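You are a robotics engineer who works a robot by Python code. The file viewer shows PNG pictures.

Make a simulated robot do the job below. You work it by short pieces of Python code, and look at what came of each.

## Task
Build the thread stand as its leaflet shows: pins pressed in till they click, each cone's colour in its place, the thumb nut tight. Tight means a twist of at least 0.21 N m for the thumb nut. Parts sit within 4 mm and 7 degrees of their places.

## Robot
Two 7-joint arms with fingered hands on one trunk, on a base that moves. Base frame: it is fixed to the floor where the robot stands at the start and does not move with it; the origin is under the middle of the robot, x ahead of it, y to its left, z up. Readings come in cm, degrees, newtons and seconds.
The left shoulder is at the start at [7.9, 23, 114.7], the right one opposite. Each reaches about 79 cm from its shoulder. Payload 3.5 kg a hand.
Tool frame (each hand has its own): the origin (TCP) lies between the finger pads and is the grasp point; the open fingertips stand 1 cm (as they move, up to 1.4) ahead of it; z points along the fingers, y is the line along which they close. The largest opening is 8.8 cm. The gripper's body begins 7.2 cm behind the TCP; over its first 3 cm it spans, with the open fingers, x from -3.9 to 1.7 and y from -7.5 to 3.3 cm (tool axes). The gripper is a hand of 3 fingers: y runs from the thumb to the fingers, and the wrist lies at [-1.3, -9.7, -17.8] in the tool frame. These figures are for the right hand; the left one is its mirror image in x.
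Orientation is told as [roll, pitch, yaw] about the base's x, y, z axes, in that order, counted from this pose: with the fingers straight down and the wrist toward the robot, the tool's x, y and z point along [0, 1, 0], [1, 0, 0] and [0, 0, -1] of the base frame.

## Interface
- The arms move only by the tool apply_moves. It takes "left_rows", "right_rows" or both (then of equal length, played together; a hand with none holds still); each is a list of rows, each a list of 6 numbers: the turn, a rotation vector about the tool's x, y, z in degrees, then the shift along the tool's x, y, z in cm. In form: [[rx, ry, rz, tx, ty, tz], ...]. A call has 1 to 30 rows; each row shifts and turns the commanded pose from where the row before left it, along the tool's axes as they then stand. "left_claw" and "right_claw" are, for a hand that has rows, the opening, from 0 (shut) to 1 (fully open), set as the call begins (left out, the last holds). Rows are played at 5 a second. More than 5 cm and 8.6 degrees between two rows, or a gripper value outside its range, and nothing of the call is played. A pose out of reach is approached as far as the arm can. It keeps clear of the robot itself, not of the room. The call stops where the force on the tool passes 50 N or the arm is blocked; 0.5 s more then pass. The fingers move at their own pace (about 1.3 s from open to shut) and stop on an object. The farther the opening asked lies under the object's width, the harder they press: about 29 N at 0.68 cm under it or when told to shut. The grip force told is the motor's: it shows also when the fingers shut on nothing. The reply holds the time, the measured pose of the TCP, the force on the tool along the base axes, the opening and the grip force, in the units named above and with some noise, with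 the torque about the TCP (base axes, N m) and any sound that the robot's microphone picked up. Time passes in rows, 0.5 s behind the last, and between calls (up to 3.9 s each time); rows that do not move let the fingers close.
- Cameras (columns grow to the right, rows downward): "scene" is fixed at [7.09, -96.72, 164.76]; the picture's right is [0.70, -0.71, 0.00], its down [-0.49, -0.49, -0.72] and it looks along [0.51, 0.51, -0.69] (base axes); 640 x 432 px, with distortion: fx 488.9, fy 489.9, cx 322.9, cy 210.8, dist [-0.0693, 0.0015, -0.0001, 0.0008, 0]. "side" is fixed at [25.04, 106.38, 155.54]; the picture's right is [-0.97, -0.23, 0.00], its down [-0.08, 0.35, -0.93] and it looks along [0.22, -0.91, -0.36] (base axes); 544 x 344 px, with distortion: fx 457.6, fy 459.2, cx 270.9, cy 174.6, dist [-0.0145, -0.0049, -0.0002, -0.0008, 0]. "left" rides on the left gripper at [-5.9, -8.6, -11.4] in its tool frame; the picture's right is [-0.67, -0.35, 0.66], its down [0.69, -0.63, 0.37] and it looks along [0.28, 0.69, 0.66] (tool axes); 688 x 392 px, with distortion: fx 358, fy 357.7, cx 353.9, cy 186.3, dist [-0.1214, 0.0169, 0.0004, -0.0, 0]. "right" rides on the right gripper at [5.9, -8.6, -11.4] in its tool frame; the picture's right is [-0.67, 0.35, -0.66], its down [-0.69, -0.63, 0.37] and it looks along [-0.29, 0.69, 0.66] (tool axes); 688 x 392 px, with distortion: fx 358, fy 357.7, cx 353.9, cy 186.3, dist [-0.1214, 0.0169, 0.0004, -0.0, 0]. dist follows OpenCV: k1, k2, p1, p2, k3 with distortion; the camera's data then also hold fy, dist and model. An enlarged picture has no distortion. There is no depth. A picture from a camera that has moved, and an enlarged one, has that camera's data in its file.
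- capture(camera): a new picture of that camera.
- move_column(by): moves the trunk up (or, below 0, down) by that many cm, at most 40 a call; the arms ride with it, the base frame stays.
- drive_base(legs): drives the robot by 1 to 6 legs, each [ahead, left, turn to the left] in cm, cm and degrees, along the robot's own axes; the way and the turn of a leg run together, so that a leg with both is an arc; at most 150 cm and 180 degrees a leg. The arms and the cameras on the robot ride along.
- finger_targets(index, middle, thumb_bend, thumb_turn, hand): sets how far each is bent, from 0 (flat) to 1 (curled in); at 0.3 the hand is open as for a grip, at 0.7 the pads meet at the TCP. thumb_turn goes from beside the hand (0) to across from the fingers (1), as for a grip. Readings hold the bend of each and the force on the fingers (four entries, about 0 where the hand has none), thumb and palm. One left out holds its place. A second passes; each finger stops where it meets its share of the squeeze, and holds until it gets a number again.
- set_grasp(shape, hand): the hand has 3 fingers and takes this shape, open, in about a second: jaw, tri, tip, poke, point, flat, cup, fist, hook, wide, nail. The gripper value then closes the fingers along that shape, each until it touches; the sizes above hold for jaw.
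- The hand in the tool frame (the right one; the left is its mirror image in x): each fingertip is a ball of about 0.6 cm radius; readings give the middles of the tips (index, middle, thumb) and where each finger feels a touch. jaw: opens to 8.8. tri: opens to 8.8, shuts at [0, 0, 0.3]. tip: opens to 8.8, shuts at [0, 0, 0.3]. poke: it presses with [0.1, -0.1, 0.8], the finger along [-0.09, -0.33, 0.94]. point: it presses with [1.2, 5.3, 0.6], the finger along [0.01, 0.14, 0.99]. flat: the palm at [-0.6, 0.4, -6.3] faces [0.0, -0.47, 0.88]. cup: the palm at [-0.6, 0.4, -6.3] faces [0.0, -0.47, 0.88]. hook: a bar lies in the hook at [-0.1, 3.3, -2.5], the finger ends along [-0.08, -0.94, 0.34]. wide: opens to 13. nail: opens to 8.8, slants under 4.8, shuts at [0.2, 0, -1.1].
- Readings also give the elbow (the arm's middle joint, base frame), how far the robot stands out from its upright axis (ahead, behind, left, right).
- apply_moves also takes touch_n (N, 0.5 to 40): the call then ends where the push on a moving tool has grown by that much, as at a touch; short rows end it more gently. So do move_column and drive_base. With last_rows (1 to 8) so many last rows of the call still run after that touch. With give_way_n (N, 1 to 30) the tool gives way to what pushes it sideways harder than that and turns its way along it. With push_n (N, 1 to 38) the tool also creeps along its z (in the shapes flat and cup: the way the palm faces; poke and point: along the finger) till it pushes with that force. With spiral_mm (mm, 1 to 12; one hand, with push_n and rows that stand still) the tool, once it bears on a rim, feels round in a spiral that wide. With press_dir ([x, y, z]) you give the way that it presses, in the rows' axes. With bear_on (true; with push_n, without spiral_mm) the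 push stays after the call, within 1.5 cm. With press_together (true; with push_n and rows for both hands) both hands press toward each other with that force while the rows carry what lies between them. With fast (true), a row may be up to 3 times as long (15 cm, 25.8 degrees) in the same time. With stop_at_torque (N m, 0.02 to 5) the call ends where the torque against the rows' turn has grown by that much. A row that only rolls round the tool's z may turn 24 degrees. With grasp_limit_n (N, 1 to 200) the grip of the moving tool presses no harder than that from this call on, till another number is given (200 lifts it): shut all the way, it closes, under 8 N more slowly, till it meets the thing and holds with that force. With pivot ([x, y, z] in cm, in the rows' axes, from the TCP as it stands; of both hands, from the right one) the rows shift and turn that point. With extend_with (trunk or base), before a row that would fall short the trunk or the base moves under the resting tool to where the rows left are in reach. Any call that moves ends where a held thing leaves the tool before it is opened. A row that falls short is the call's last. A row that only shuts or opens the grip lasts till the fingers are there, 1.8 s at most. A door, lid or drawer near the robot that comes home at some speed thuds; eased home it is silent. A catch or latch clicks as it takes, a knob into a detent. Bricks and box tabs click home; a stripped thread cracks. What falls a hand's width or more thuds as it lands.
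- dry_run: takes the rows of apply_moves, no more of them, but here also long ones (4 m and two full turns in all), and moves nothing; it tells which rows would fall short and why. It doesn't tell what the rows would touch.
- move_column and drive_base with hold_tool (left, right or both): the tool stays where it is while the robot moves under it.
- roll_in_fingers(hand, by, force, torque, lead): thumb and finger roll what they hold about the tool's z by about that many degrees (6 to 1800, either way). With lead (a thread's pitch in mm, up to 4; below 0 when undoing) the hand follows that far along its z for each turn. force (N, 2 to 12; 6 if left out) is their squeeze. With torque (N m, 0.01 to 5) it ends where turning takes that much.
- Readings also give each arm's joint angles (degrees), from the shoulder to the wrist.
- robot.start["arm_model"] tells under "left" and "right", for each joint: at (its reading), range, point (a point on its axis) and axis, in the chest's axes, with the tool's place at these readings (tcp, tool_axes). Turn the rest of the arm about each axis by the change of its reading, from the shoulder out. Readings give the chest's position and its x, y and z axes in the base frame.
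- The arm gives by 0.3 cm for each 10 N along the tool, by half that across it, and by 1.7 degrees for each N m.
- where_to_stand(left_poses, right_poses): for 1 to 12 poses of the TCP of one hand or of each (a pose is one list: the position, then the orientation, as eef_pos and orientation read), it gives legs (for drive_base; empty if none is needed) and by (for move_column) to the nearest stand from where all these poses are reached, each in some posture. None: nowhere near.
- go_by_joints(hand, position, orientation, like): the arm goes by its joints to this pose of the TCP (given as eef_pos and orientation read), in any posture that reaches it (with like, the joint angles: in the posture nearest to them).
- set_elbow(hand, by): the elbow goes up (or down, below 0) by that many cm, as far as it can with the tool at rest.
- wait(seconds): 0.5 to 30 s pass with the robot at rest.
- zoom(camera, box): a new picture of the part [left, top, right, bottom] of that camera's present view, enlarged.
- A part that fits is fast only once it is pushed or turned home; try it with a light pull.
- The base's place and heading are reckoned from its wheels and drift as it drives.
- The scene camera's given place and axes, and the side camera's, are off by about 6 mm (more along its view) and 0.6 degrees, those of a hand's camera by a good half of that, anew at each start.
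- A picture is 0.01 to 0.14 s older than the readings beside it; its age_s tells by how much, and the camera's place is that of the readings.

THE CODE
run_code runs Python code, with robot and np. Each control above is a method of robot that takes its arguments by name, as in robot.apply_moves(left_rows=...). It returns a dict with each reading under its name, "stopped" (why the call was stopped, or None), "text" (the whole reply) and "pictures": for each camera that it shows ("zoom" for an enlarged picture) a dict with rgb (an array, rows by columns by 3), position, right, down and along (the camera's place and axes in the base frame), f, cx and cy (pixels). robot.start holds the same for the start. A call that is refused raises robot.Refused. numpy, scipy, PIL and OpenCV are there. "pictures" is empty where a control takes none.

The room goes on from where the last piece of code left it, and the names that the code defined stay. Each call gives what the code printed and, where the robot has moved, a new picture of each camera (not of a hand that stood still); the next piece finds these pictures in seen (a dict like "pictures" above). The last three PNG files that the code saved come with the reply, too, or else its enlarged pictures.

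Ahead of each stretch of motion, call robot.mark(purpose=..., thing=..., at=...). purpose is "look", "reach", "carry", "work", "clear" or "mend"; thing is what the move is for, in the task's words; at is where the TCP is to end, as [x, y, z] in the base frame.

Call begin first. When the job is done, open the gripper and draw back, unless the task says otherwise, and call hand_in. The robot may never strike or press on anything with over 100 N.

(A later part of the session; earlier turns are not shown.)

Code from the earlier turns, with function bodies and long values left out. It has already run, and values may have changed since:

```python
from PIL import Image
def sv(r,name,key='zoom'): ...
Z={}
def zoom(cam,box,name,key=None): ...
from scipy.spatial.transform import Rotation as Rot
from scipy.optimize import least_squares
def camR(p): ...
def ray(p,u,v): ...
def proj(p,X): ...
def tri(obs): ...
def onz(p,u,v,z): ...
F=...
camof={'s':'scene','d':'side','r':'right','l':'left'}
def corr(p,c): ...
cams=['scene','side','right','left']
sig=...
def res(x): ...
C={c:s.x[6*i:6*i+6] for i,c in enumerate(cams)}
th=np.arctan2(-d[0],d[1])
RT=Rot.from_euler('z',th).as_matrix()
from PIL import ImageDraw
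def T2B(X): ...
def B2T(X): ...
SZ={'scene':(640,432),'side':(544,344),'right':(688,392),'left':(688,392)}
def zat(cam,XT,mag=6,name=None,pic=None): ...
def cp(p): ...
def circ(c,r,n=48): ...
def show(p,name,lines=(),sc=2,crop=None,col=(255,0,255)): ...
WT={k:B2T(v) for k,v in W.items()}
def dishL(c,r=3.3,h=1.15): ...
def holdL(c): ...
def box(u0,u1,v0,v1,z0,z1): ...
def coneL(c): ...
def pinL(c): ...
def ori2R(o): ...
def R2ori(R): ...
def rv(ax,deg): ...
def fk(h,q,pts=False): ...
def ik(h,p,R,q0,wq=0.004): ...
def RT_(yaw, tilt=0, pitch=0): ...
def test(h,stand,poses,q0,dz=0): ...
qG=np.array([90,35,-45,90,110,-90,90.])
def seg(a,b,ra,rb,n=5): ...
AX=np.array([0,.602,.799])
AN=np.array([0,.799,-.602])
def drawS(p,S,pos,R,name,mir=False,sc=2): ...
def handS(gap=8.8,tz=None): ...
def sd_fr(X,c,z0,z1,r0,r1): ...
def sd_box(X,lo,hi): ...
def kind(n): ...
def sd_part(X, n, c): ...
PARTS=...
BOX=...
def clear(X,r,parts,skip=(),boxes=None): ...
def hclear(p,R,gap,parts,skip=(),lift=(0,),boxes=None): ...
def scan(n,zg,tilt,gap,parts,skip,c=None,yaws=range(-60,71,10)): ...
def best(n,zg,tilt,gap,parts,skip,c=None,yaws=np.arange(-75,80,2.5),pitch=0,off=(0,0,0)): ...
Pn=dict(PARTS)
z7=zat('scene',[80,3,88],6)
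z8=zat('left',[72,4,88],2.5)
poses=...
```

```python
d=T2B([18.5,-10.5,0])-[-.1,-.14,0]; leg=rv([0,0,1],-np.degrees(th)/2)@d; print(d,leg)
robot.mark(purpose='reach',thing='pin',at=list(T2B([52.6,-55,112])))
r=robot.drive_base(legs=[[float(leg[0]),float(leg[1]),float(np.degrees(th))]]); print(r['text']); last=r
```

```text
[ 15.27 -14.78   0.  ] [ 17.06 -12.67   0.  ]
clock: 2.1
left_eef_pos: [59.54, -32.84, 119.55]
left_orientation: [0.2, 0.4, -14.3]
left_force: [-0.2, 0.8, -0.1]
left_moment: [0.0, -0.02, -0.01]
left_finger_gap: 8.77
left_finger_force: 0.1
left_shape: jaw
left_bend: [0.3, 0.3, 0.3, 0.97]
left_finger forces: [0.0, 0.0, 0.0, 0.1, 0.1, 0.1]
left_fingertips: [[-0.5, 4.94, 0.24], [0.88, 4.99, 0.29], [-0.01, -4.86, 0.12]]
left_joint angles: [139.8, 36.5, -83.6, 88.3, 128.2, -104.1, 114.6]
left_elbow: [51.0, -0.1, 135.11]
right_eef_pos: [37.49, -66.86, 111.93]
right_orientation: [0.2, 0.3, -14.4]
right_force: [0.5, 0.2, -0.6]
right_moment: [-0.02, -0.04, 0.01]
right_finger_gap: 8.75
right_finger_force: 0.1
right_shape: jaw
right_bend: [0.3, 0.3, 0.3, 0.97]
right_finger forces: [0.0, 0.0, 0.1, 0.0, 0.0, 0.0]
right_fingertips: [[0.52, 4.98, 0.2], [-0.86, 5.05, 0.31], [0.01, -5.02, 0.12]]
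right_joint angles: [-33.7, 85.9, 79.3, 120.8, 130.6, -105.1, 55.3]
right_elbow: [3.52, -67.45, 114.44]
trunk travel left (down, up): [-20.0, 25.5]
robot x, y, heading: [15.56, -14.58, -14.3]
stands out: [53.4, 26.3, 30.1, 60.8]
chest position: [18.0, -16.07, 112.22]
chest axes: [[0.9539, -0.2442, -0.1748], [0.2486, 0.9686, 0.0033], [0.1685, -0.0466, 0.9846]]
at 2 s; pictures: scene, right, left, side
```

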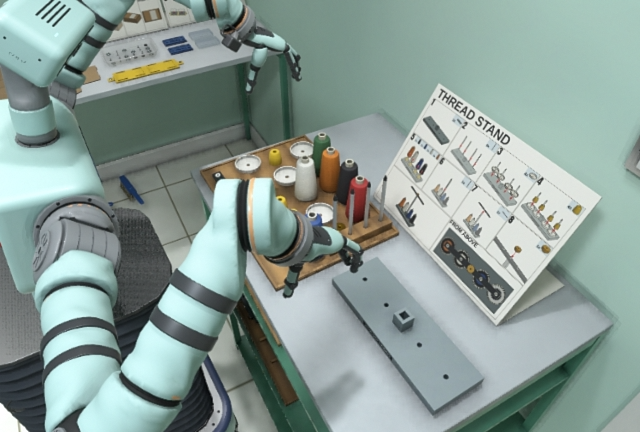

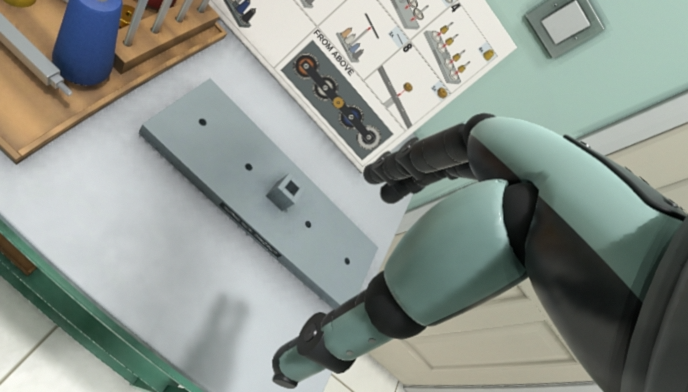

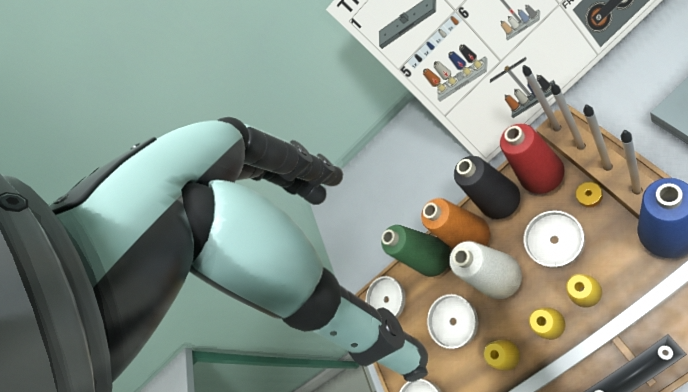

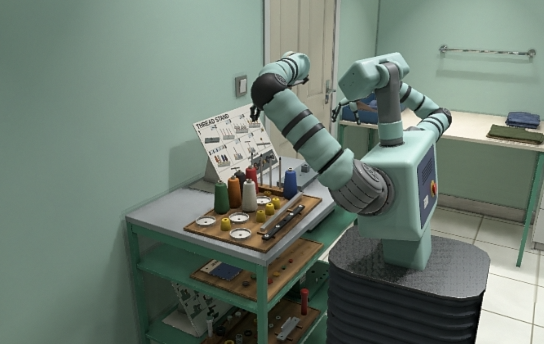

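```python
from scipy.ndimage import map_coordinates,gaussian_filter
def edgefit(p,XT,r,sign=1,search=25,chan=None,pts=None):
    g=np.asarray(p['rgb']).astype(float); g=g.mean(2) if chan is None else g@np.array(chan); g=gaussian_filter(np.sqrt(np.maximum(g,0)+4),1.0)
    q=cp(p); c=proj(q,T2B(XT)); E=proj(q,T2B(circ(XT,r,60) if pts is None else pts)); t=np.roll(E[:-1],-1,0)-np.roll(E[:-1],1,0); E=E[:-1]
    n=np.c_[t[:,1],-t[:,0]]; n/=np.linalg.norm(n,axis=1)[:,None]; n*=np.sign(((E-c)*n).sum(1))[:,None]
    def sc(D,s=1.,w=1.5):
        Es=c+(E-c)*s
        a=Es[None]+n[None]*w+D[:,None]; b=Es[None]-n[None]*w+D[:,None]
        v=sign*(map_coordinates(g,[a[...,1],a[...,0]],order=1,mode='nearest')-map_coordinates(g,[b[...,1],b[...,0]],order=1,mode='nearest'))
        return (np.sign(v)*np.abs(v)**.7).mean(1)
    gr=lambda R,s:np.stack(np.meshgrid(np.arange(-R,R+1e-6,s),np.arange(-R,R+1e-6,s)),-1).reshape(-1,2)
    D=gr(search,1.5); d=D[np.argmax(sc(D,1,2.5))]; bs=(-9,)
    for s in (.92,.96,1,1.04,1.08):
        D=d+gr(3,.25); v=sc(D,s); i=np.argmax(v)
        if v[i]>bs[0]: bs=(v[i],D[i],s)
    return c+bs[1],bs[1],bs[0],bs[2],c+(E-c)*bs[2]+bs[1]
def sheet(items,name,size=170,cols=8):
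    rows=(len(items)+cols-1)//cols; S=Image.new('RGB',(size*min(cols,len(items)),size*rows))
    for i,(p,uv,E,lab) in enumerate(items):
        h=max(np.abs(E-uv).max()*1.9,14); im=Image.fromarray(np.asarray(p['rgb']).astype('uint8'))
        k=size/(2*h); im=im.transform((size,size),Image.AFFINE,(1/k,0,uv[0]+.5-h,0,1/k,uv[1]+.5-h),Image.BICUBIC); d=ImageDraw.Draw(im)
        for a in (E[::3]-uv+h)*k: d.ellipse([a[0]-1,a[1]-1,a[0]+.5,a[1]+.5],fill=(255,0,255))
        d.text((2,2),lab,fill=(0,255,0)); S.paste(im,((i%cols)*size,(i//cols)*size))
    S.save(name)
RAD={}
for k in WT:
    if k[0]=='b' and k[1].isdigit(): RAD[k]=(.45,1)
    elif k.startswith('dish') or k[0]=='h': RAD[k]=(.46,1)
    elif k in('blue','red','white','orange','black','green'): RAD[k]=(.57,1)
    elif k.startswith('eye'): RAD[k]=(.55,-1)
RAD['nut']=(.27,1); RAD['sock']=(.65,1)
def sq(c,h,n=15):
    t=np.linspace(-1,1,n,endpoint=False); o=np.ones(n)
    P=np.r_[np.c_[t,-o],np.c_[o,t],np.c_[-t,o],np.c_[-o,-t],[[-1,-1]]]*h; return np.array(c)+np.c_[P,0*P[:,0]]
OBS=[]; pid=[0]
def visible(cam,pics,XT,m=8):
    q=corr(pics[cam],C[cam]); X=T2B(XT); c=(X-q['position'])@camR(q)
    if c[2]<3 or np.hypot(c[0],c[1])/c[2]>1.35: return False
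    u,v=proj(q,X); return m<u<SZ[cam][0]-m and m<v<SZ[cam][1]-m
def measure(cam,keys,pics,search=.9,name='m.png',mag=5):
    pid[0]+=1; items=[]; new=[]
    for k in keys:
        if not visible(cam,pics,WT[k]): continue
        p=zat(cam,WT[k],mag if cam in('left','right') else 6,pic=pics); dep=(T2B(WT[k])-p['position'])@p['along']
        uv,d,s,sc_,E=edgefit(p,WT[k],RAD[k][0],RAD[k][1],search*p['f']/dep,pts=sq(WT[k],.65) if k=='sock' else None)
        new.append(dict(k=k,cam=cam,p={a:b for a,b in p.items() if a!='rgb'},uv=uv,ep=1,pid=pid[0],sig=.7)); items.append((p,uv,E,'%s %.1f %.2f'%(k,s,sc_)))
        print(k,'off cm',(d*dep/p['f']).round(2),end='; ')
    if items: sheet(items,name)
    print(); return new
nR=measure('right',['b0','b1','b2','b3','sock'],seen,name='a.png')
nL=measure('left',['blue','red','white','orange','black','green','nut','h0','h1','h2','dishA','dishB','dishD','eye0'],seen,name='b.png')
nS=measure('scene',['b0','b1','b2','b3','sock','red','white','orange','black','green','h3','dishB','dishC','dishD'],seen,name='c.png',search=.3)
print([o['p']['position'] for o in nR],[o['p']['along'].tolist() for o in nR])
```

```text
b0 off cm [-0.05 -0.14]; b1 off cm [-0.02 -0.15]; b2 off cm [ 0.04 -0.22]; b3 off cm [ 0.04 -0.15]; sock off cm [-0.02 -0.14]; 
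blue off cm [-0.51  0.16]; red off cm [-0.44  0.22]; white off cm [-0.37  0.14]; orange off cm [-0.28  0.12]; black off cm [-0.36  0.13]; green off cm [-0.29  0.19]; nut off cm [-0.52  0.11]; h0 off cm [-0.37  0.05]; h1 off cm [-0.3   0.08]; h2 off cm [-0.29  0.06]; dishA off cm [-0.41  0.09]; dishB off cm [-0.25  0.1 ]; dishD off cm [-0.2   0.11]; eye0 off cm [-0.44 -0.01]; 
b0 off cm [-0. -0.]; b1 off cm [-0.01  0.01]; b2 off cm [ 0.07 -0.01]; b3 off cm [-0.    0.07]; sock off cm [0.03 0.07]; red off cm [-0.01  0.04]; white off cm [-0.02 -0.04]; orange off cm [0.01 0.03]; black off cm [0.01 0.01]; green off cm [0.   0.04]; h3 off cm [-0.02 -0.02]; dishB off cm [-0.04 -0.02]; dishC off cm [-0. -0.]; dishD off cm [0.02 0.05]; 
[array([ 30.59, -59.24, 123.39]), array([ 30.59, -59.24, 123.39]), array([ 30.59, -59.24, 123.39]), array([ 30.59, -59.24, 123.39]), array([ 30.59, -59.24, 123.39])] [[0.5994, -0.4446, -0.6656], [0.5994, -0.4446, -0.6656], [0.5994, -0.4446, -0.6656], [0.5994, -0.4446, -0.6656], [0.5994, -0.4446, -0.6656]]
at 2 s; pictures: a.png, b.png, c.png
```

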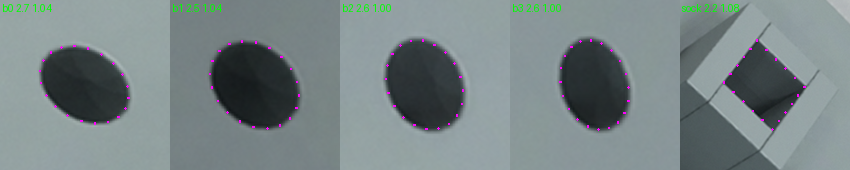

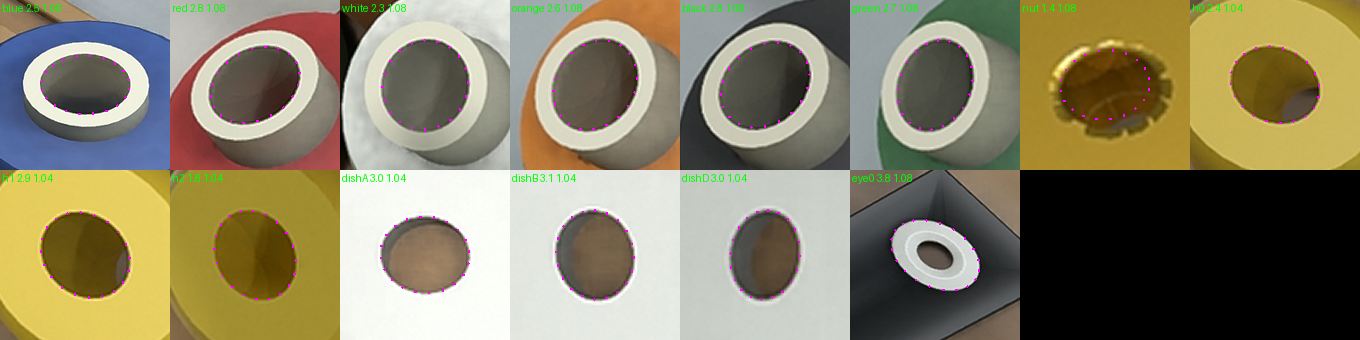

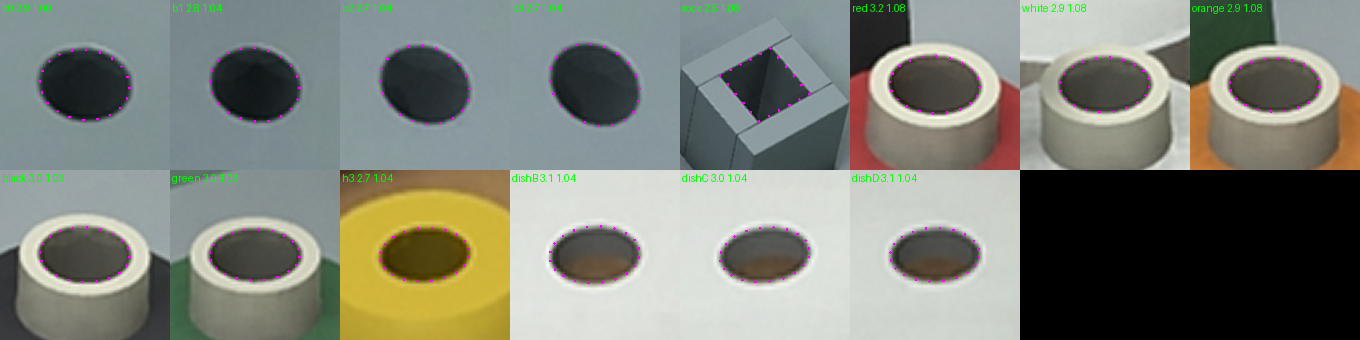

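```python
for k in ('blue','red','white','orange','black','green'): RAD[k]=(.62,1)
for k in RAD:
    if k.startswith('dish') or k[0]=='h': RAD[k]=(.475,1)
    if k.startswith('eye'): RAD[k]=(.6,-1)
RAD['nut']=(.3,1)
for i in range(4): RAD['b%d'%i]=(.46,1)
nD=measure('side',['b1','b3','sock','blue','red','white','orange','black','green','h0','h1','h2','h3','dishA','dishB','dishC','dishD','eye0','eye1','eye2','eye3'],seen,name='a.png',search=.3)
OBS=nR+nL+nS+nD
for k,o in F.items():
    for a,u,v in o:
        cam=camof[a[0]]; OBS.append(dict(k=k,cam=cam,p={x:y for x,y in Z[a].items() if x!='rgb'},uv=np.array([u,v],float),ep=0,pid={'right':-1,'left':-2}.get(cam,0),sig=1.3))
from scipy.sparse import lil_matrix
PZ={}; ODO=np.zeros(3)
def solveBA(verbose=True):
    global C,ODO,PZ
    keys=sorted({o['k'] for o in OBS}); pids=sorted({o['pid'] for o in OBS if o['cam'] in('left','right')})
    ki={k:i for i,k in enumerate(keys)}; pi={k:i for i,k in enumerate(pids)}; n0=27; n1=n0+6*len(pids)
    x0=np.r_[np.concatenate([C[c] for c in cams]),ODO,np.concatenate([PZ.get(k,np.zeros(6)) for k in pids]),np.concatenate([T2B(WT[k]) for k in keys])]
    Rc=np.array([camR(o['p']) for o in OBS]); Pc=np.array([o['p']['position'] for o in OBS]); ff=np.array([o['p']['f'] for o in OBS]); cc=np.array([[o['p']['cx'],o['p']['cy']] for o in OBS])
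    uv=np.array([o['uv'] for o in OBS]); sg_=np.array([o['sig'] for o in OBS]); ci=np.array([cams.index(o['cam']) for o in OBS]); hand=ci>=2
    pidx=np.array([pi.get(o['pid'],0) for o in OBS]); e0=np.array([o['ep']==0 for o in OBS])&hand; kx=np.array([ki[o['k']] for o in OBS])
    SG=np.array([sig[c] for c in cams]); SG[:2]*=1.3
    groups=[['b0','b1','b2','b3'],['dishA','dishB','dishC','dishD'],['h0','h1','h2','h3'],['blue','red','white','orange','black','green'],['eye0','eye1','eye2','eye3']]
    def f(x):
        Cc=x[:24].reshape(4,6); od=x[24:27]; PP=x[n0:n1].reshape(-1,6); X=x[n1:].reshape(-1,3); Xo=X[kx].copy()
        Xo[e0]=(Xo[e0]-[60,-40,0])@rv([0,0,1],od[2]).T+[60+od[0],-40+od[1],0]
        cs=Cc[ci]+PP[pidx]*hand[:,None]
        c=np.einsum('ni,nij->nj',Xo-Pc,Rc)-cs[:,:3]; c=Rot.from_rotvec(np.radians(cs[:,3:])).inv().apply(c)
        e=(c[:,:2]/c[:,2:]*ff[:,None]+cc-uv)/sg_[:,None]
        lv=np.concatenate([(lambda z:(z-z.mean())/.03)(X[[ki[k] for k in g if k in ki],2]) for g in groups])
        return np.r_[e.ravel(),(Cc/SG).ravel(),od/[.6,.6,.6],(PP/[.04,.04,.04,.08,.08,.08]).ravel(),lv]
    s=least_squares(f,x0,loss='soft_l1',f_scale=2); x=s.x
    C={c:x[6*i:6*i+6] for i,c in enumerate(cams)}; ODO=x[24:27]; PZ={k:x[n0+6*i:n0+6*i+6] for k,i in pi.items()}
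    cov=np.linalg.inv(s.jac.T@s.jac); sd=np.sqrt(np.diag(cov))
    for k,i in ki.items():
        new=B2T(x[n1+3*i:n1+3*i+3]); 
        if verbose: print(k,new,'moved',new-WT[k],'sd',sd[n1+3*i:n1+3*i+3])
        WT[k]=new
    e=s.fun[:2*len(OBS)].reshape(-1,2); print('rms',np.sqrt((e**2).mean()),'worst',[(OBS[i]['k'],OBS[i]['cam'],OBS[i]['pid'],np.round(np.linalg.norm(e[i]),1).item()) for i in np.argsort(-np.linalg.norm(e,axis=1))[:5]])
    print(C,'odo',ODO,'sd right',sd[12:18]); print({k:v for k,v in PZ.items()})
solveBA()
```

```text
b1 off cm [-0.06 -0.01]; b3 off cm [0.48 0.35]; sock off cm [-0.04  0.03]; blue off cm [ 0.05 -0.06]; red off cm [-0.01 -0.07]; white off cm [-0.03 -0.09]; orange off cm [ 0.09 -0.18]; black off cm [ 0.03 -0.16]; green off cm [-0.04 -0.  ]; h0 off cm [-0.   -0.02]; h1 off cm [ 0.03 -0.03]; h2 off cm [-0.02  0.02]; h3 off cm [-0.05 -0.02]; dishA off cm [-0.01 -0.03]; dishB off cm [-0.01 -0.05]; dishC off cm [-0.01 -0.01]; dishD off cm [-0.09  0.06]; eye0 off cm [-0.01  0.01]; eye1 off cm [ 0.01 -0.05]; eye2 off cm [ 0.01 -0.02]; eye3 off cm [ 0.01 -0.01]; 
b0 [ 70.39 -43.56  88.34] moved [ 0.22  0.11 -0.18] sd [0.27 0.27 0.34]
b1 [ 70.4  -50.76  88.34] moved [ 0.24  0.07 -0.18] sd [0.27 0.29 0.34]
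b2 [ 70.4  -60.78  88.34] moved [ 0.34  0.01 -0.19] sd [0.27 0.32 0.34]
b3 [ 70.41 -67.98  88.33] moved [ 0.24 -0.07 -0.15] sd [0.28 0.35 0.34]
black [ 80.96 -20.88  98.35] moved [ 0.17  0.15 -0.1 ] sd [0.31 0.26 0.3 ]
blue [ 65.51 -31.25  98.36] moved [ 0.12  0.18 -0.09] sd [0.25 0.24 0.29]
dishA [ 72.54 -22.36  87.27] moved [ 0.15  0.15 -0.2 ] sd [0.28 0.26 0.34]
dishB [72.35 -6.44 87.27] moved [ 0.07  0.17 -0.22] sd [0.3  0.29 0.34]
dishC [65.96  2.87 87.27] moved [ 0.05  0.16 -0.26] sd [0.29 0.32 0.34]
dishD [80.78  0.81 87.27] moved [ 0.17  0.24 -0.39] sd [0.34 0.31 0.34]
eye0 [ 57.34 -22.99  88.6 ] moved [ 0.09  0.11 -0.16] sd [0.24 0.25 0.33]
eye1 [ 57.32 -15.75  88.6 ] moved [ 0.06  0.1  -0.14] sd [0.25 0.26 0.33]
eye2 [57.32 -5.71 88.61] moved [ 0.04  0.11 -0.2 ] sd [0.26 0.29 0.33]
eye3 [57.32  1.48 88.6 ] moved [-0.02  0.17 -0.19] sd [0.27 0.32 0.33]
green [80.95 -8.96 98.37] moved [ 0.18  0.26 -0.26] sd [0.32 0.28 0.29]
h0 [ 66.2  -21.05  90.17] moved [ 0.12  0.12 -0.18] sd [0.26 0.25 0.32]
h1 [ 65.74 -15.87  90.17] moved [ 0.07  0.13 -0.18] sd [0.26 0.26 0.32]
h2 [65.72 -9.66 90.17] moved [ 0.09  0.17 -0.23] sd [0.27 0.27 0.32]
h3 [72.76  0.9  90.17] moved [ 0.09  0.23 -0.25] sd [0.31 0.31 0.32]
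nut [ 73.81 -28.65  88.36] moved [ 0.22  0.17 -0.21] sd [0.28 0.26 0.34]
orange [ 79.76 -14.92  98.36] moved [ 0.12  0.12 -0.11] sd [0.31 0.27 0.29]
pin0 [ 70.24 -32.21 101.95] moved [ 0.18  0.2  -0.12] sd [0.27 0.25 0.28]
pin1 [ 74.2  -32.25 101.96] moved [ 0.2   0.21 -0.13] sd [0.28 0.26 0.29]
pin2 [ 78.24 -32.18 101.94] moved [ 0.23  0.22 -0.14] sd [0.29 0.26 0.29]
pin3 [ 82.2  -32.15 101.94] moved [ 0.25  0.23 -0.15] sd [0.31 0.27 0.29]
red [ 79.76 -26.84  98.35] moved [ 0.19  0.2  -0.17] sd [0.3  0.26 0.3 ]
sock [ 70.39 -55.78  91.27] moved [ 0.28  0.03 -0.22] sd [0.27 0.3  0.33]
stud [ 61.58 -33.86  88.75] moved [ 0.13  0.11 -0.15] sd [0.26 0.26 0.36]
white [ 73.15 -14.75  98.35] moved [ 0.14  0.22 -0.12] sd [0.28 0.26 0.29]
rms 0.7229601812484636 worst [('b3', 'side', 4, 9.6), ('white', 'scene', 0, 2.4), ('h2', 'left', -2, 2.0), ('pin3', 'side', 0, 1.7), ('sock', 'side', 0, 1.5)]
{'scene': array([ 0.27, -0.47, -0.05,  0.08,  0.26,  0.17]), 'side': array([-0.07,  0.23, -0.4 ,  0.21, -0.29,  0.12]), 'right': array([-0.32, -0.12,  0.11, -0.21, -0.04, -0.47]), 'left': array([ 0.1 , -0.24, -0.29,  0.02,  0.22,  0.02])} odo [-0.13 -0.28 -0.33] sd right [0.25 0.24 0.23 0.2  0.2  0.16]
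{-2: array([-0.01,  0.  ,  0.01, -0.01, -0.03, -0.01]), -1: array([-0.  ,  0.01,  0.  , -0.05,  0.02, -0.04]), 1: array([-0.  , -0.02, -0.  ,  0.04, -0.02,  0.02]), 2: array([ 0.01, -0.01, -0.01,  0.01,  0.04,  0.01])}
at 2 s; pictures: a.png
```

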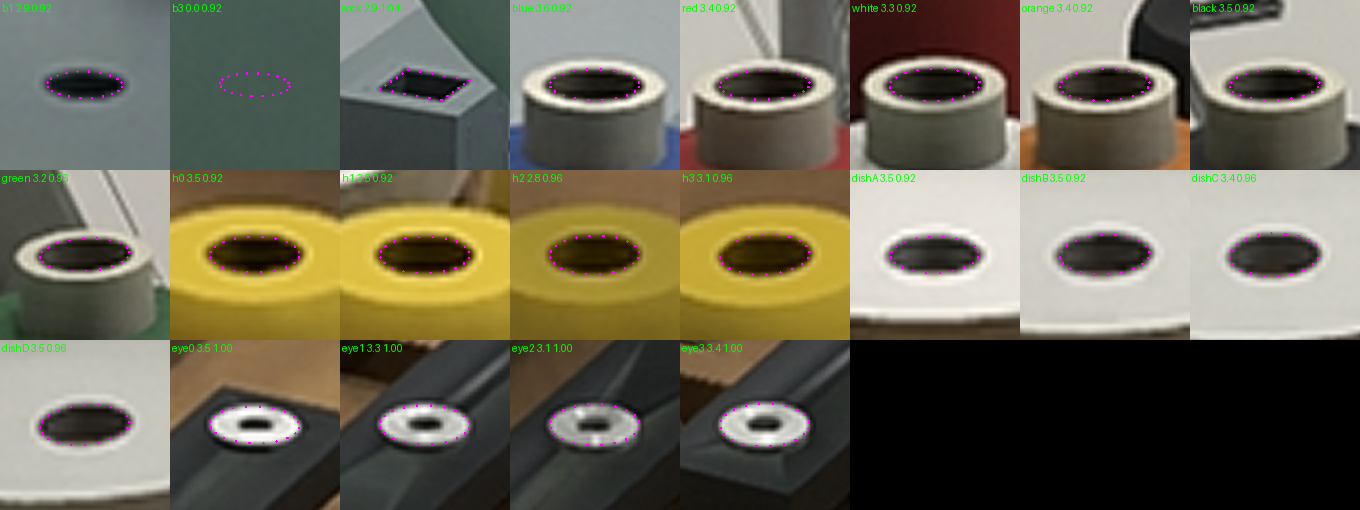

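```python
OBS=[o for o in OBS if not(o['k']=='b3' and o['cam']=='side')]; solveBA(False)
from scipy.spatial.transform import Slerp
def pose(r=None,h='right'):
    r=r or last; return B2T(r[h+'_eef_pos']),RT.T@ori2R(r[h+'_orientation'])
def path(start,wps,vmax=3.6,wmax=7.,acc=1.0,blend=3.,v_end=0.):
    """wps: (pos,R[,vmax of the leg[,blend at its end]]) in the table frame -> poses, one a row"""
    Ps=np.array([start[0]]+[w[0] for w in wps],float); Rs=Rot.from_matrix([start[1]]+[w[1] for w in wps])
    vm=[w[2] if len(w)>2 and w[2] else vmax for w in wps]; bl=[w[3] if len(w)>3 else blend for w in wps]; n=len(wps)
    Ln=[max(np.linalg.norm(Ps[i+1]-Ps[i]),np.degrees((Rs[i].inv()*Rs[i+1]).magnitude())*vmax/wmax,1e-3) for i in range(n)]
    s=np.r_[0,np.cumsum(Ln)]; sl=Slerp(s,Rs); ss=np.linspace(0,s[-1],max(int(s[-1]*20),20))
    lin=lambda t:np.array([np.interp(t,s,Ps[:,j]) for j in range(3)]).T
    X=lin(ss); Rr=sl(ss).as_quat()
    for i in range(1,n):
        b=min(bl[i-1],Ln[i-1]*.5,Ln[i]*.5); m=np.abs(ss-s[i])<b
        if m.any():
            t=((ss[m]-s[i]+b)/(2*b))[:,None]; X[m]=(1-t)**2*lin(s[i]-b)+2*t*(1-t)*Ps[i]+t**2*lin(s[i]+b)
            a0=(Rs[i].inv()*sl(s[i]-b)).as_rotvec(); a1=(Rs[i].inv()*sl(s[i]+b)).as_rotvec(); Rr[m]=(Rs[i]*Rot.from_rotvec((1-t)**2*a0+t**2*a1)).as_quat()
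    v=np.array(vm,float)[np.clip(np.searchsorted(s,ss,side='right')-1,0,n-1)]; ds=ss[1]-ss[0]; v[0]=min(v[0],.3); v[-1]=min(v[-1],max(v_end,.2))
    for i in range(1,len(v)): v[i]=min(v[i],np.sqrt(v[i-1]**2+2*acc*ds))
    for i in range(len(v)-2,-1,-1): v[i]=min(v[i],np.sqrt(v[i+1]**2+2*acc*ds))
    t=np.r_[0,np.cumsum(ds/((v[1:]+v[:-1])/2))]; N=max(int(np.ceil(t[-1])),1); tt=np.linspace(0,t[-1],N+1)[1:]; si=np.clip(np.interp(tt,t,ss),0,s[-1]); sl2=Slerp(ss,Rot.from_quat(Rr))
    return [(np.array([np.interp(a,ss,X[:,j]) for j in range(3)]),sl2(min(a,ss[-1])).as_matrix()) for a in si]
def torows(start,PS):
    p,R=start; rows=[]
    for q,S in PS: rows.append([float(x) for x in np.r_[np.degrees(Rot.from_matrix(R.T@S).as_rotvec()),R.T@(q-p)]]); p,R=q,S
    return rows
def chest(r=None):
    r=r or last; return B2T(r['chest position']),RT.T@np.array(r['chest axes']).T
def armpts(h,q,r=None):
    cp_,cR=chest(r); p,R,Pp=fk(h,q,True); return cR@p+cp_,cR@R,Pp@cR.T+cp_
def ikT(h,p,R,q0):
    cp_,cR=chest(); return ik(h,cR.T@(np.array(p)-cp_),cR.T@R,q0)
def brief(r,h='right'):
    p,R=pose(r,h); print('t',r['clock'],'stop',r['stopped'],'| T',p,'ori',R2ori(R).round(1),'F',B2T(r[h+'_force']).round(1),'M',B2T(r[h+'_moment']),'gap',r[h+'_finger_gap'],'grip',r[h+'_finger_force'],'\n   tips',r[h+'_fingertips'],'ff',r[h+'_finger forces'],'\n   q',r[h+'_joint angles'],'elbow',B2T(r[h+'_elbow']).round(0),'chest z',r['chest position'][2])
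    known=('left_','right_','clock','trunk travel','robot x','stands out','chest')
    for l in r['text'].split('\n'):
        if not l.startswith(known): print('   >>',l)
sL=pose(h='left'); PL=path(sL,[([56,14,118],RT_(0),None,12),([40,31,95],RT_(10))]); rowsL=torows(sL,PL); print(len(rowsL)); print(robot.dry_run(left_rows=rowsL)['text'])
sR=pose(); tgt=(np.r_[WT['pin3'][:2],108.5],RT_(25)); PR=path(sR,[([74,-37,112],RT_(18),None,6),tgt]); print(len(PR)); print(robot.dry_run(right_rows=torows(sR,PR))['text'])
q0=np.array(last['right_joint angles']); q1,e,m=ikT('right',*tgt,qG); print(q1,e)
for t in np.linspace(0,1,9):
    p,R,Pp=armpts('right',q0+(q1-q0)*t); print(p,R2ori(R),Pp[3])
```

```text
rms 0.4218623091677524 worst [('white', 'scene', 0, 2.4), ('h2', 'left', -2, 2.0), ('pin3', 'side', 0, 1.9), ('pin1', 'scene', 0, 1.5), ('orange', 'right', -1, 1.4)]
{'scene': array([ 0.29, -0.44,  0.  ,  0.1 ,  0.24,  0.15]), 'side': array([-0.18,  0.09, -0.45,  0.16, -0.25,  0.11]), 'right': array([-0.33, -0.11,  0.11, -0.17, -0.04, -0.5 ]), 'left': array([ 0.11, -0.23, -0.3 , -0.  ,  0.2 ,  0.02])} odo [-0.13 -0.27 -0.31] sd right [0.25 0.24 0.23 0.2  0.2  0.16]
{-2: array([-0.01,  0.  ,  0.01, -0.01, -0.03, -0.01]), -1: array([-0.  ,  0.01,  0.  , -0.06,  0.01, -0.04]), 1: array([-0.  , -0.02, -0.  ,  0.05, -0.01,  0.02]), 2: array([ 0.01, -0.  , -0.01,  0.01,  0.04,  0.01])}
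22
left hand would fall short: row 15, 16, 17, 18, 19, 20, 21, 22 (row 15: joint 4 at its end (1 is at the shoulder); short by 3.0 cm and 1.0 degrees; the last pose is in reach with the trunk moved by 10.0 cm; with extend_with the robot looks for a place from which the rows are in reach)
left fingertips at the last pose, as now bent (base frame): [[51.5, 19.1, 94.9], [51.7, 20.5, 94.8], [41.6, 20.5, 94.9]]
14
every row is in reach
right fingertips at the last pose, as now bent (base frame): [[75.6, -50.6, 108.6], [75.9, -51.9, 108.6], [65.9, -52.8, 108.7]]
[ 82.95  57.49 -37.77  81.41 104.45 -97.96  43.01] 0.0003476483109909413
[ 53.21 -54.83 112.32] [0.18 0.08 0.57] [ 20.9  -64.54 114.5 ]
[ 55.74 -56.54 110.54] [ 6.69 -1.8  -1.35] [ 22.72 -64.82 110.93]
[ 59.14 -56.79 108.33] [12.62 -2.56 -1.36] [ 25.78 -64.67 107.74]
[ 63.32 -55.31 106.2 ] [17.15 -2.6   0.67] [ 29.91 -63.98 105.35]
[ 67.92 -52.13 104.66] [19.58 -2.3   4.53] [ 34.78 -62.66 104.11]
[ 72.44 -47.55 104.04] [19.33 -1.88  9.71] [ 39.97 -60.68 104.28]
[ 76.42 -42.19 104.48] [16.03 -1.36 15.45] [ 44.97 -58.08 105.94]
[ 79.67 -36.8  105.95] [ 9.55 -0.69 20.84] [ 49.3  -54.95 109.03]
[ 82.2  -32.13 108.5 ] [-0.  0. 25.] [ 52.49 -51.43 113.35]
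at 2 s; pictures: scene, side
```

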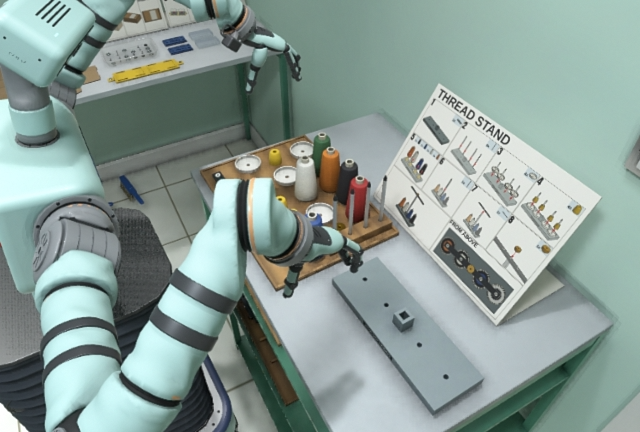

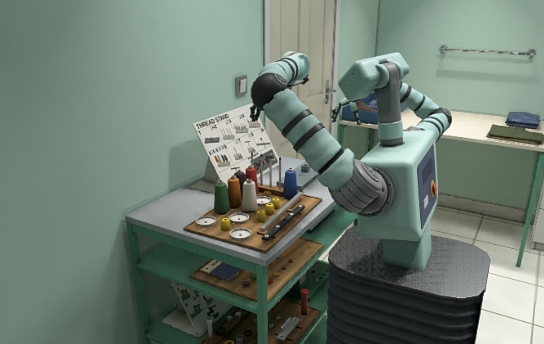

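```python
for tg in [([44,42,98],RT_(25)),([42,46,95],RT_(40)),([38,50,95],RT_(50)),([46,36,92],RT_(15))]:
    PL=path(sL,[([60,16,118],RT_(8),None,14),tg]); t=robot.dry_run(left_rows=torows(sL,PL))['text'].split('\n')[0]; q,e,m=ikT('left',*tg,np.array([60,45,-30,110,100,-100,90.])); print(tg[0],len(PL),t[:150],q.round(),armpts('left',q)[2][[3,5]].round())
def chain(wps): 
    print(robot.dry_run(right_rows=torows(pose(),[(np.array(p,float),R) for p,R in wps]))['text'].split('\n')[0])
chain([tgt,([82,-32,100],RT_(25)),([70,-68,105],RT_(0)),([70,-68,100],RT_(0)),([70,-32,105],RT_(20)),([72.4,-22.4,105],RT_(52,19)),([72.4,-22.4,88],RT_(52,19)),([70,-44,106],RT_(-15,19)),([70,-44,89.5],RT_(-15,19)),([72.3,-6.5,104],RT_(-30,19)),([72.3,-6.5,88],RT_(-30,19)),([80.8,.8,104],RT_(-45,19)),([80.8,.8,88],RT_(-45,19))])
```

```text
[44, 42, 98] 23 every row is in reach [ -14.   45.   67.  135.  112. -133.   66.] [[ 16.  36.  94.]
 [ 35.  39. 116.]]
[42, 46, 95] 24 every row is in reach [ -15.   39.   66.  133.   98. -131.   67.] [[ 15.  34.  92.]
 [ 34.  41. 113.]]
[38, 50, 95] 26 every row is in reach [ -18.   38.   72.  129.   95. -131.   67.] [[ 13.  34.  92.]
 [ 31.  43. 113.]]
[46, 36, 92] 23 every row is in reach [ -14.   35.   54.  142.  100. -124.   54.] [[ 16.  32.  90.]
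 [ 36.  35. 110.]]
right hand would fall short: row 10, 11 (row 10: the arm would meet the robot's body; short by 12.0 cm and 4.0 degrees; another posture of the arm reaches the last pose; with extend_with the robot looks for a place from which the rows are in reach)
at 2 s; pictures: scene, side
```

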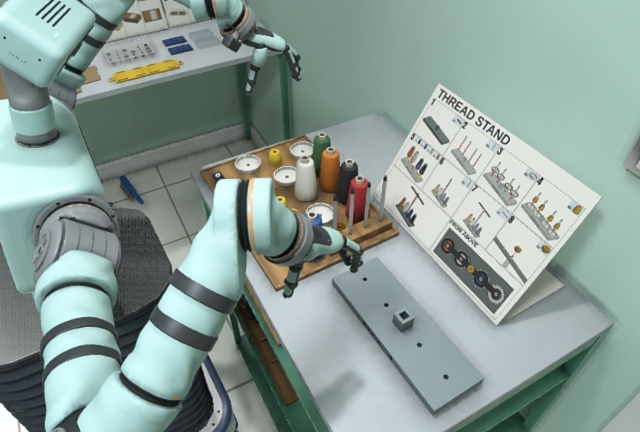

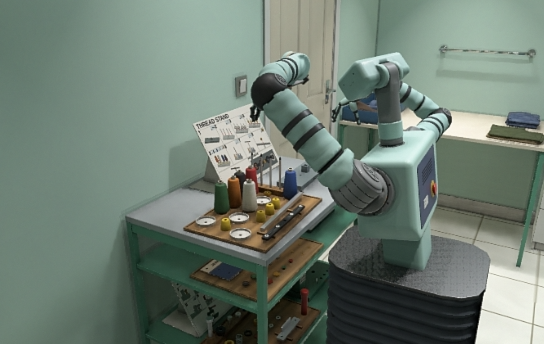

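```python
PL=path(sL,[([60,16,118],RT_(8),None,14),([42,46,95],RT_(40))]); rowsL=torows(sL,PL)
tgt=(np.r_[WT['pin3'][:2],105.5],RT_(25)); PR=path(sR,[([79,-34,111.5],RT_(22),None,6),tgt],vmax=3.); rowsR=torows(sR,PR)
rowsR=[[0.]*6]*(len(rowsL)-len(rowsR))+rowsR; print(len(rowsL),len(PR))
print(robot.dry_run(left_rows=rowsL,right_rows=rowsR)['text'])
robot.mark(purpose='reach',thing='pin',at=list(T2B(np.r_[WT['pin3'][:2],99.6])))
last=robot.apply_moves(left_rows=rowsL,right_rows=rowsR,right_claw=0.25); brief(last); brief(last,'left'); print(tgt[0])
```

```text
24 16
every row is in reach
left fingertips at the last pose, as now bent (base frame): [[57.1, 35.6, 94.9], [56.6, 36.9, 94.8], [47.9, 31.9, 94.9]]
right fingertips at the last pose, as now bent (base frame): [[75.6, -50.6, 105.7], [75.9, -52.0, 105.6], [65.9, -52.8, 105.8]]
t 9.6 stop None | T [ 81.88 -32.1  105.74] ori [-0.1 -0.1 25. ] F [-0.1  0.1  0.2] M [0.03 0.02 0.  ] gap 2.08 grip 0.1 
   tips [[0.52, 1.71, 0.31], [-0.87, 1.71, 0.28], [0.1, -1.74, 0.32]] ff [0.0, 0.1, 0.1, 0.0, 0.0, 0.0] 
   q [75.2, 53.0, -27.9, 84.2, 99.2, -102.9, 43.9] elbow [ 52. -51. 109.] chest z 112.24
   >> left joints allow a turn about the tool's z of: [100.0, -70.0]
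   >> right joints allow a turn about the tool's z of: [120.0, -70.0]
t 9.6 stop None | T [41.94 46.4  95.04] ori [-0.5 -0.1 39.7] F [-0.3  0.1  0.7] M [-0.    0.01  0.  ] gap 8.77 grip 0.1 
   tips [[-0.5, 4.94, 0.24], [0.88, 4.99, 0.29], [-0.01, -4.86, 0.12]] ff [0.0, 0.1, 0.0, 0.0, 0.0, 0.0] 
   q [-12.2, 38.3, 67.9, 132.4, 101.0, -136.0, 67.9] elbow [16. 34. 91.] chest z 112.24
   >> left joints allow a turn about the tool's z of: [100.0, -70.0]
   >> right joints allow a turn about the tool's z of: [120.0, -70.0]
[ 82.19 -32.13 105.5 ]
at 10 s; pictures: scene, right, left, side
```

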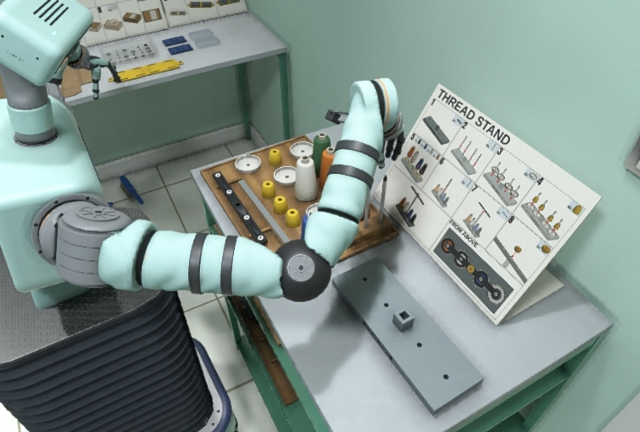

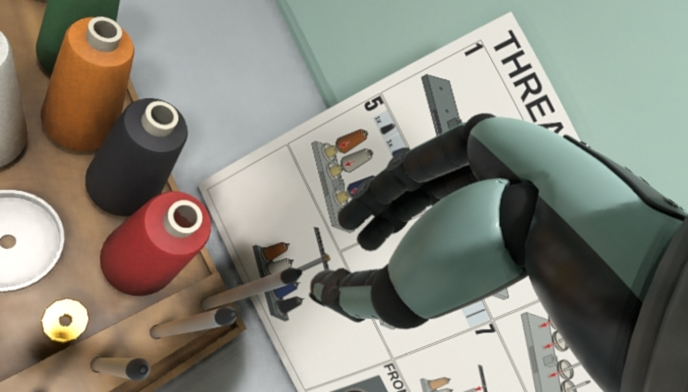

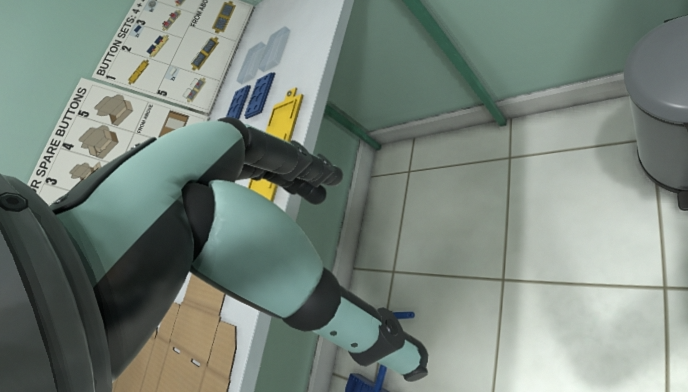

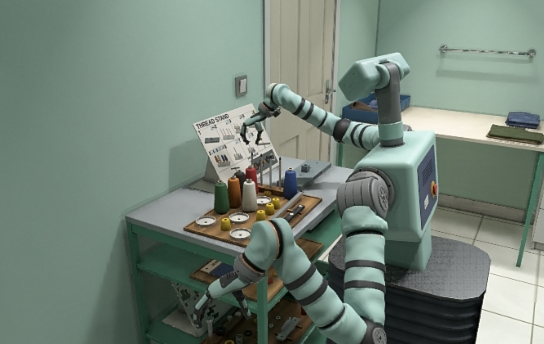

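```python
print(robot.wait.__doc__ if hasattr(robot.wait,'__doc__') else '')
n=measure('right',['red','black','orange','dishA'],seen,name='a.png'); OBS+=n; solveBA(False)
def pinTop(c): 
    c=np.array(c); return [circ(c,.12),circ(c-[0,0,1.3],.4),circ(c-[0,0,12.9],.4)]
L=sum([pinTop(WT['pin%d'%i]) for i in range(4)],[])
zz=zat('right',WT['pin3']+[-1,0,-1],3,pic=seen); p,R=pose(); tips=np.array(last['right_fingertips'])@R.T+p
show(zz,'b.png',L+list(tips))
zs=zat('side',WT['pin3']+[-3,0,3],6,pic=seen); show(zs,'c.png',L+list(tips))
for k in ['pin3','b0','b3','red','dishA','nut']: print(k,WT[k])
```

```text
None
red off cm [-0.13  0.03]; black off cm [-0.15  0.01]; orange off cm [-0.18 -0.01]; dishA off cm [-0.2   0.08]; 
rms 0.4196590731404948 worst [('white', 'scene', 0, 2.4), ('h2', 'left', -2, 2.0), ('pin3', 'side', 0, 1.9), ('pin1', 'scene', 0, 1.5), ('orange', 'right', -1, 1.4)]
{'scene': array([ 0.32, -0.44,  0.06,  0.08,  0.19,  0.1 ]), 'side': array([ 0.11,  0.04, -0.14,  0.16, -0.31,  0.06]), 'right': array([-0.28, -0.05,  0.11, -0.13, -0.05, -0.5 ]), 'left': array([ 0.18, -0.23, -0.38, -0.03,  0.21, -0.04])} odo [-0.09 -0.26 -0.34] sd right [0.22 0.21 0.22 0.15 0.13 0.13]
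{-2: array([-0.01, -0.  ,  0.01, -0.01, -0.03, -0.01]), -1: array([-0.  ,  0.01,  0.  , -0.06,  0.  , -0.06]), 1: array([-0.01, -0.01, -0.  ,  0.05, -0.02, -0.01]), 2: array([ 0.01, -0.  , -0.01,  0.  ,  0.04,  0.01]), 5: array([ 0.01, -0.  ,  0.  ,  0.  ,  0.02,  0.04])}
pin3 [ 82.07 -32.18 102.  ]
b0 [ 70.29 -43.59  88.45]
b3 [ 70.36 -67.95  88.44]
red [ 79.62 -26.88  98.42]
dishA [ 72.41 -22.43  87.35]
nut [ 73.69 -28.7   88.44]
at 10 s; pictures: a.png, b.png, c.png
```

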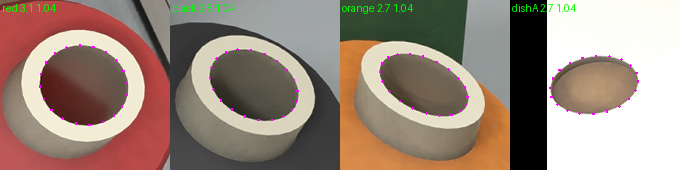

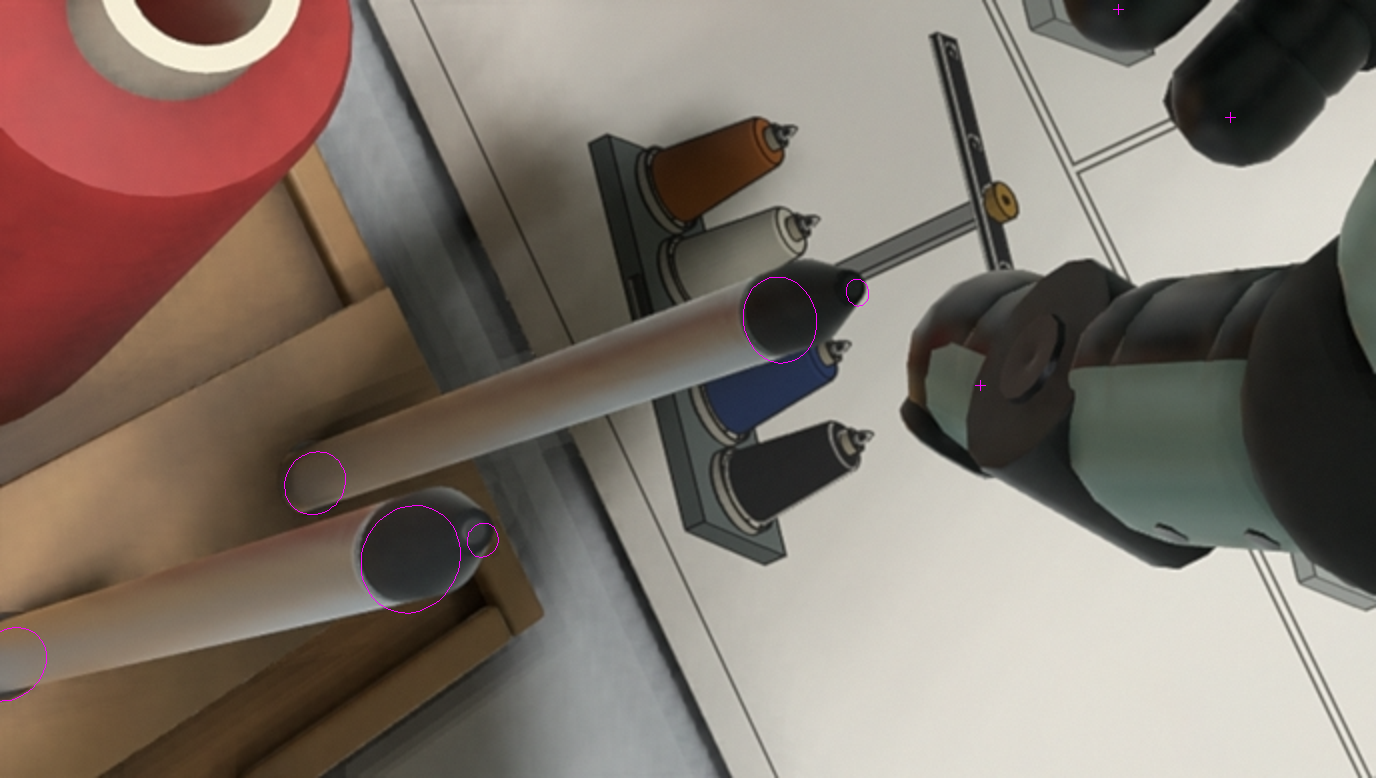

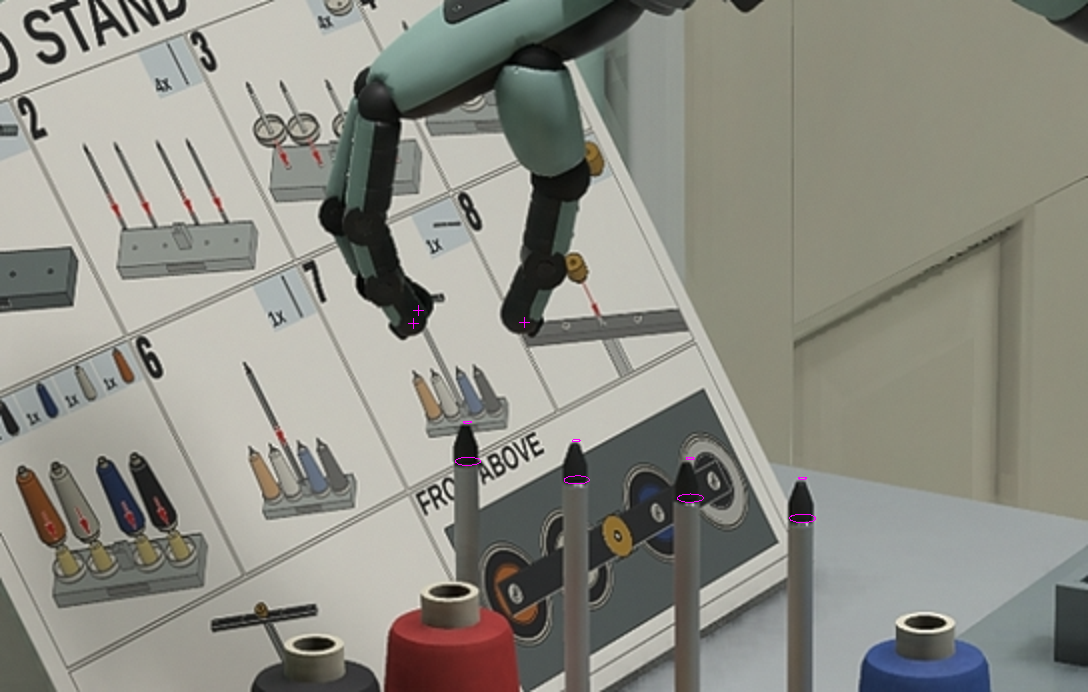

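```python
def ball(p,XT,r):
    q=cp(p); d=T2B(XT)-q['position']; d=B2T(d/np.linalg.norm(d)); a=np.cross(d,[0,0,1.]); a/=np.linalg.norm(a); b=np.cross(d,a); t=np.linspace(0,2*np.pi,49)[:,None]
    return np.array(XT)+r*(np.cos(t)*a+np.sin(t)*b)
zt1=zat('right',tips.mean(0)+[-.3,0,0],3,pic=seen); show(zt1,'a.png',[ball(zt1,t,.6) for t in tips]+list(tips))
show(zs,'b.png',[ball(zs,t,.6) for t in tips]+list(tips),sc=6,crop=(160,110,300,190))
zt2=zat('scene',tips.mean(0),6,pic=seen); c=proj(cp(zt2),T2B(tips.mean(0))).astype(int); show(zt2,'c.png',[ball(zt2,t,.6) for t in tips]+list(tips),sc=5,crop=(c[0]-100,c[1]-80,c[0]+100,c[1]+70))
```

```text
at 10 s; pictures: a.png, b.png, c.png
```

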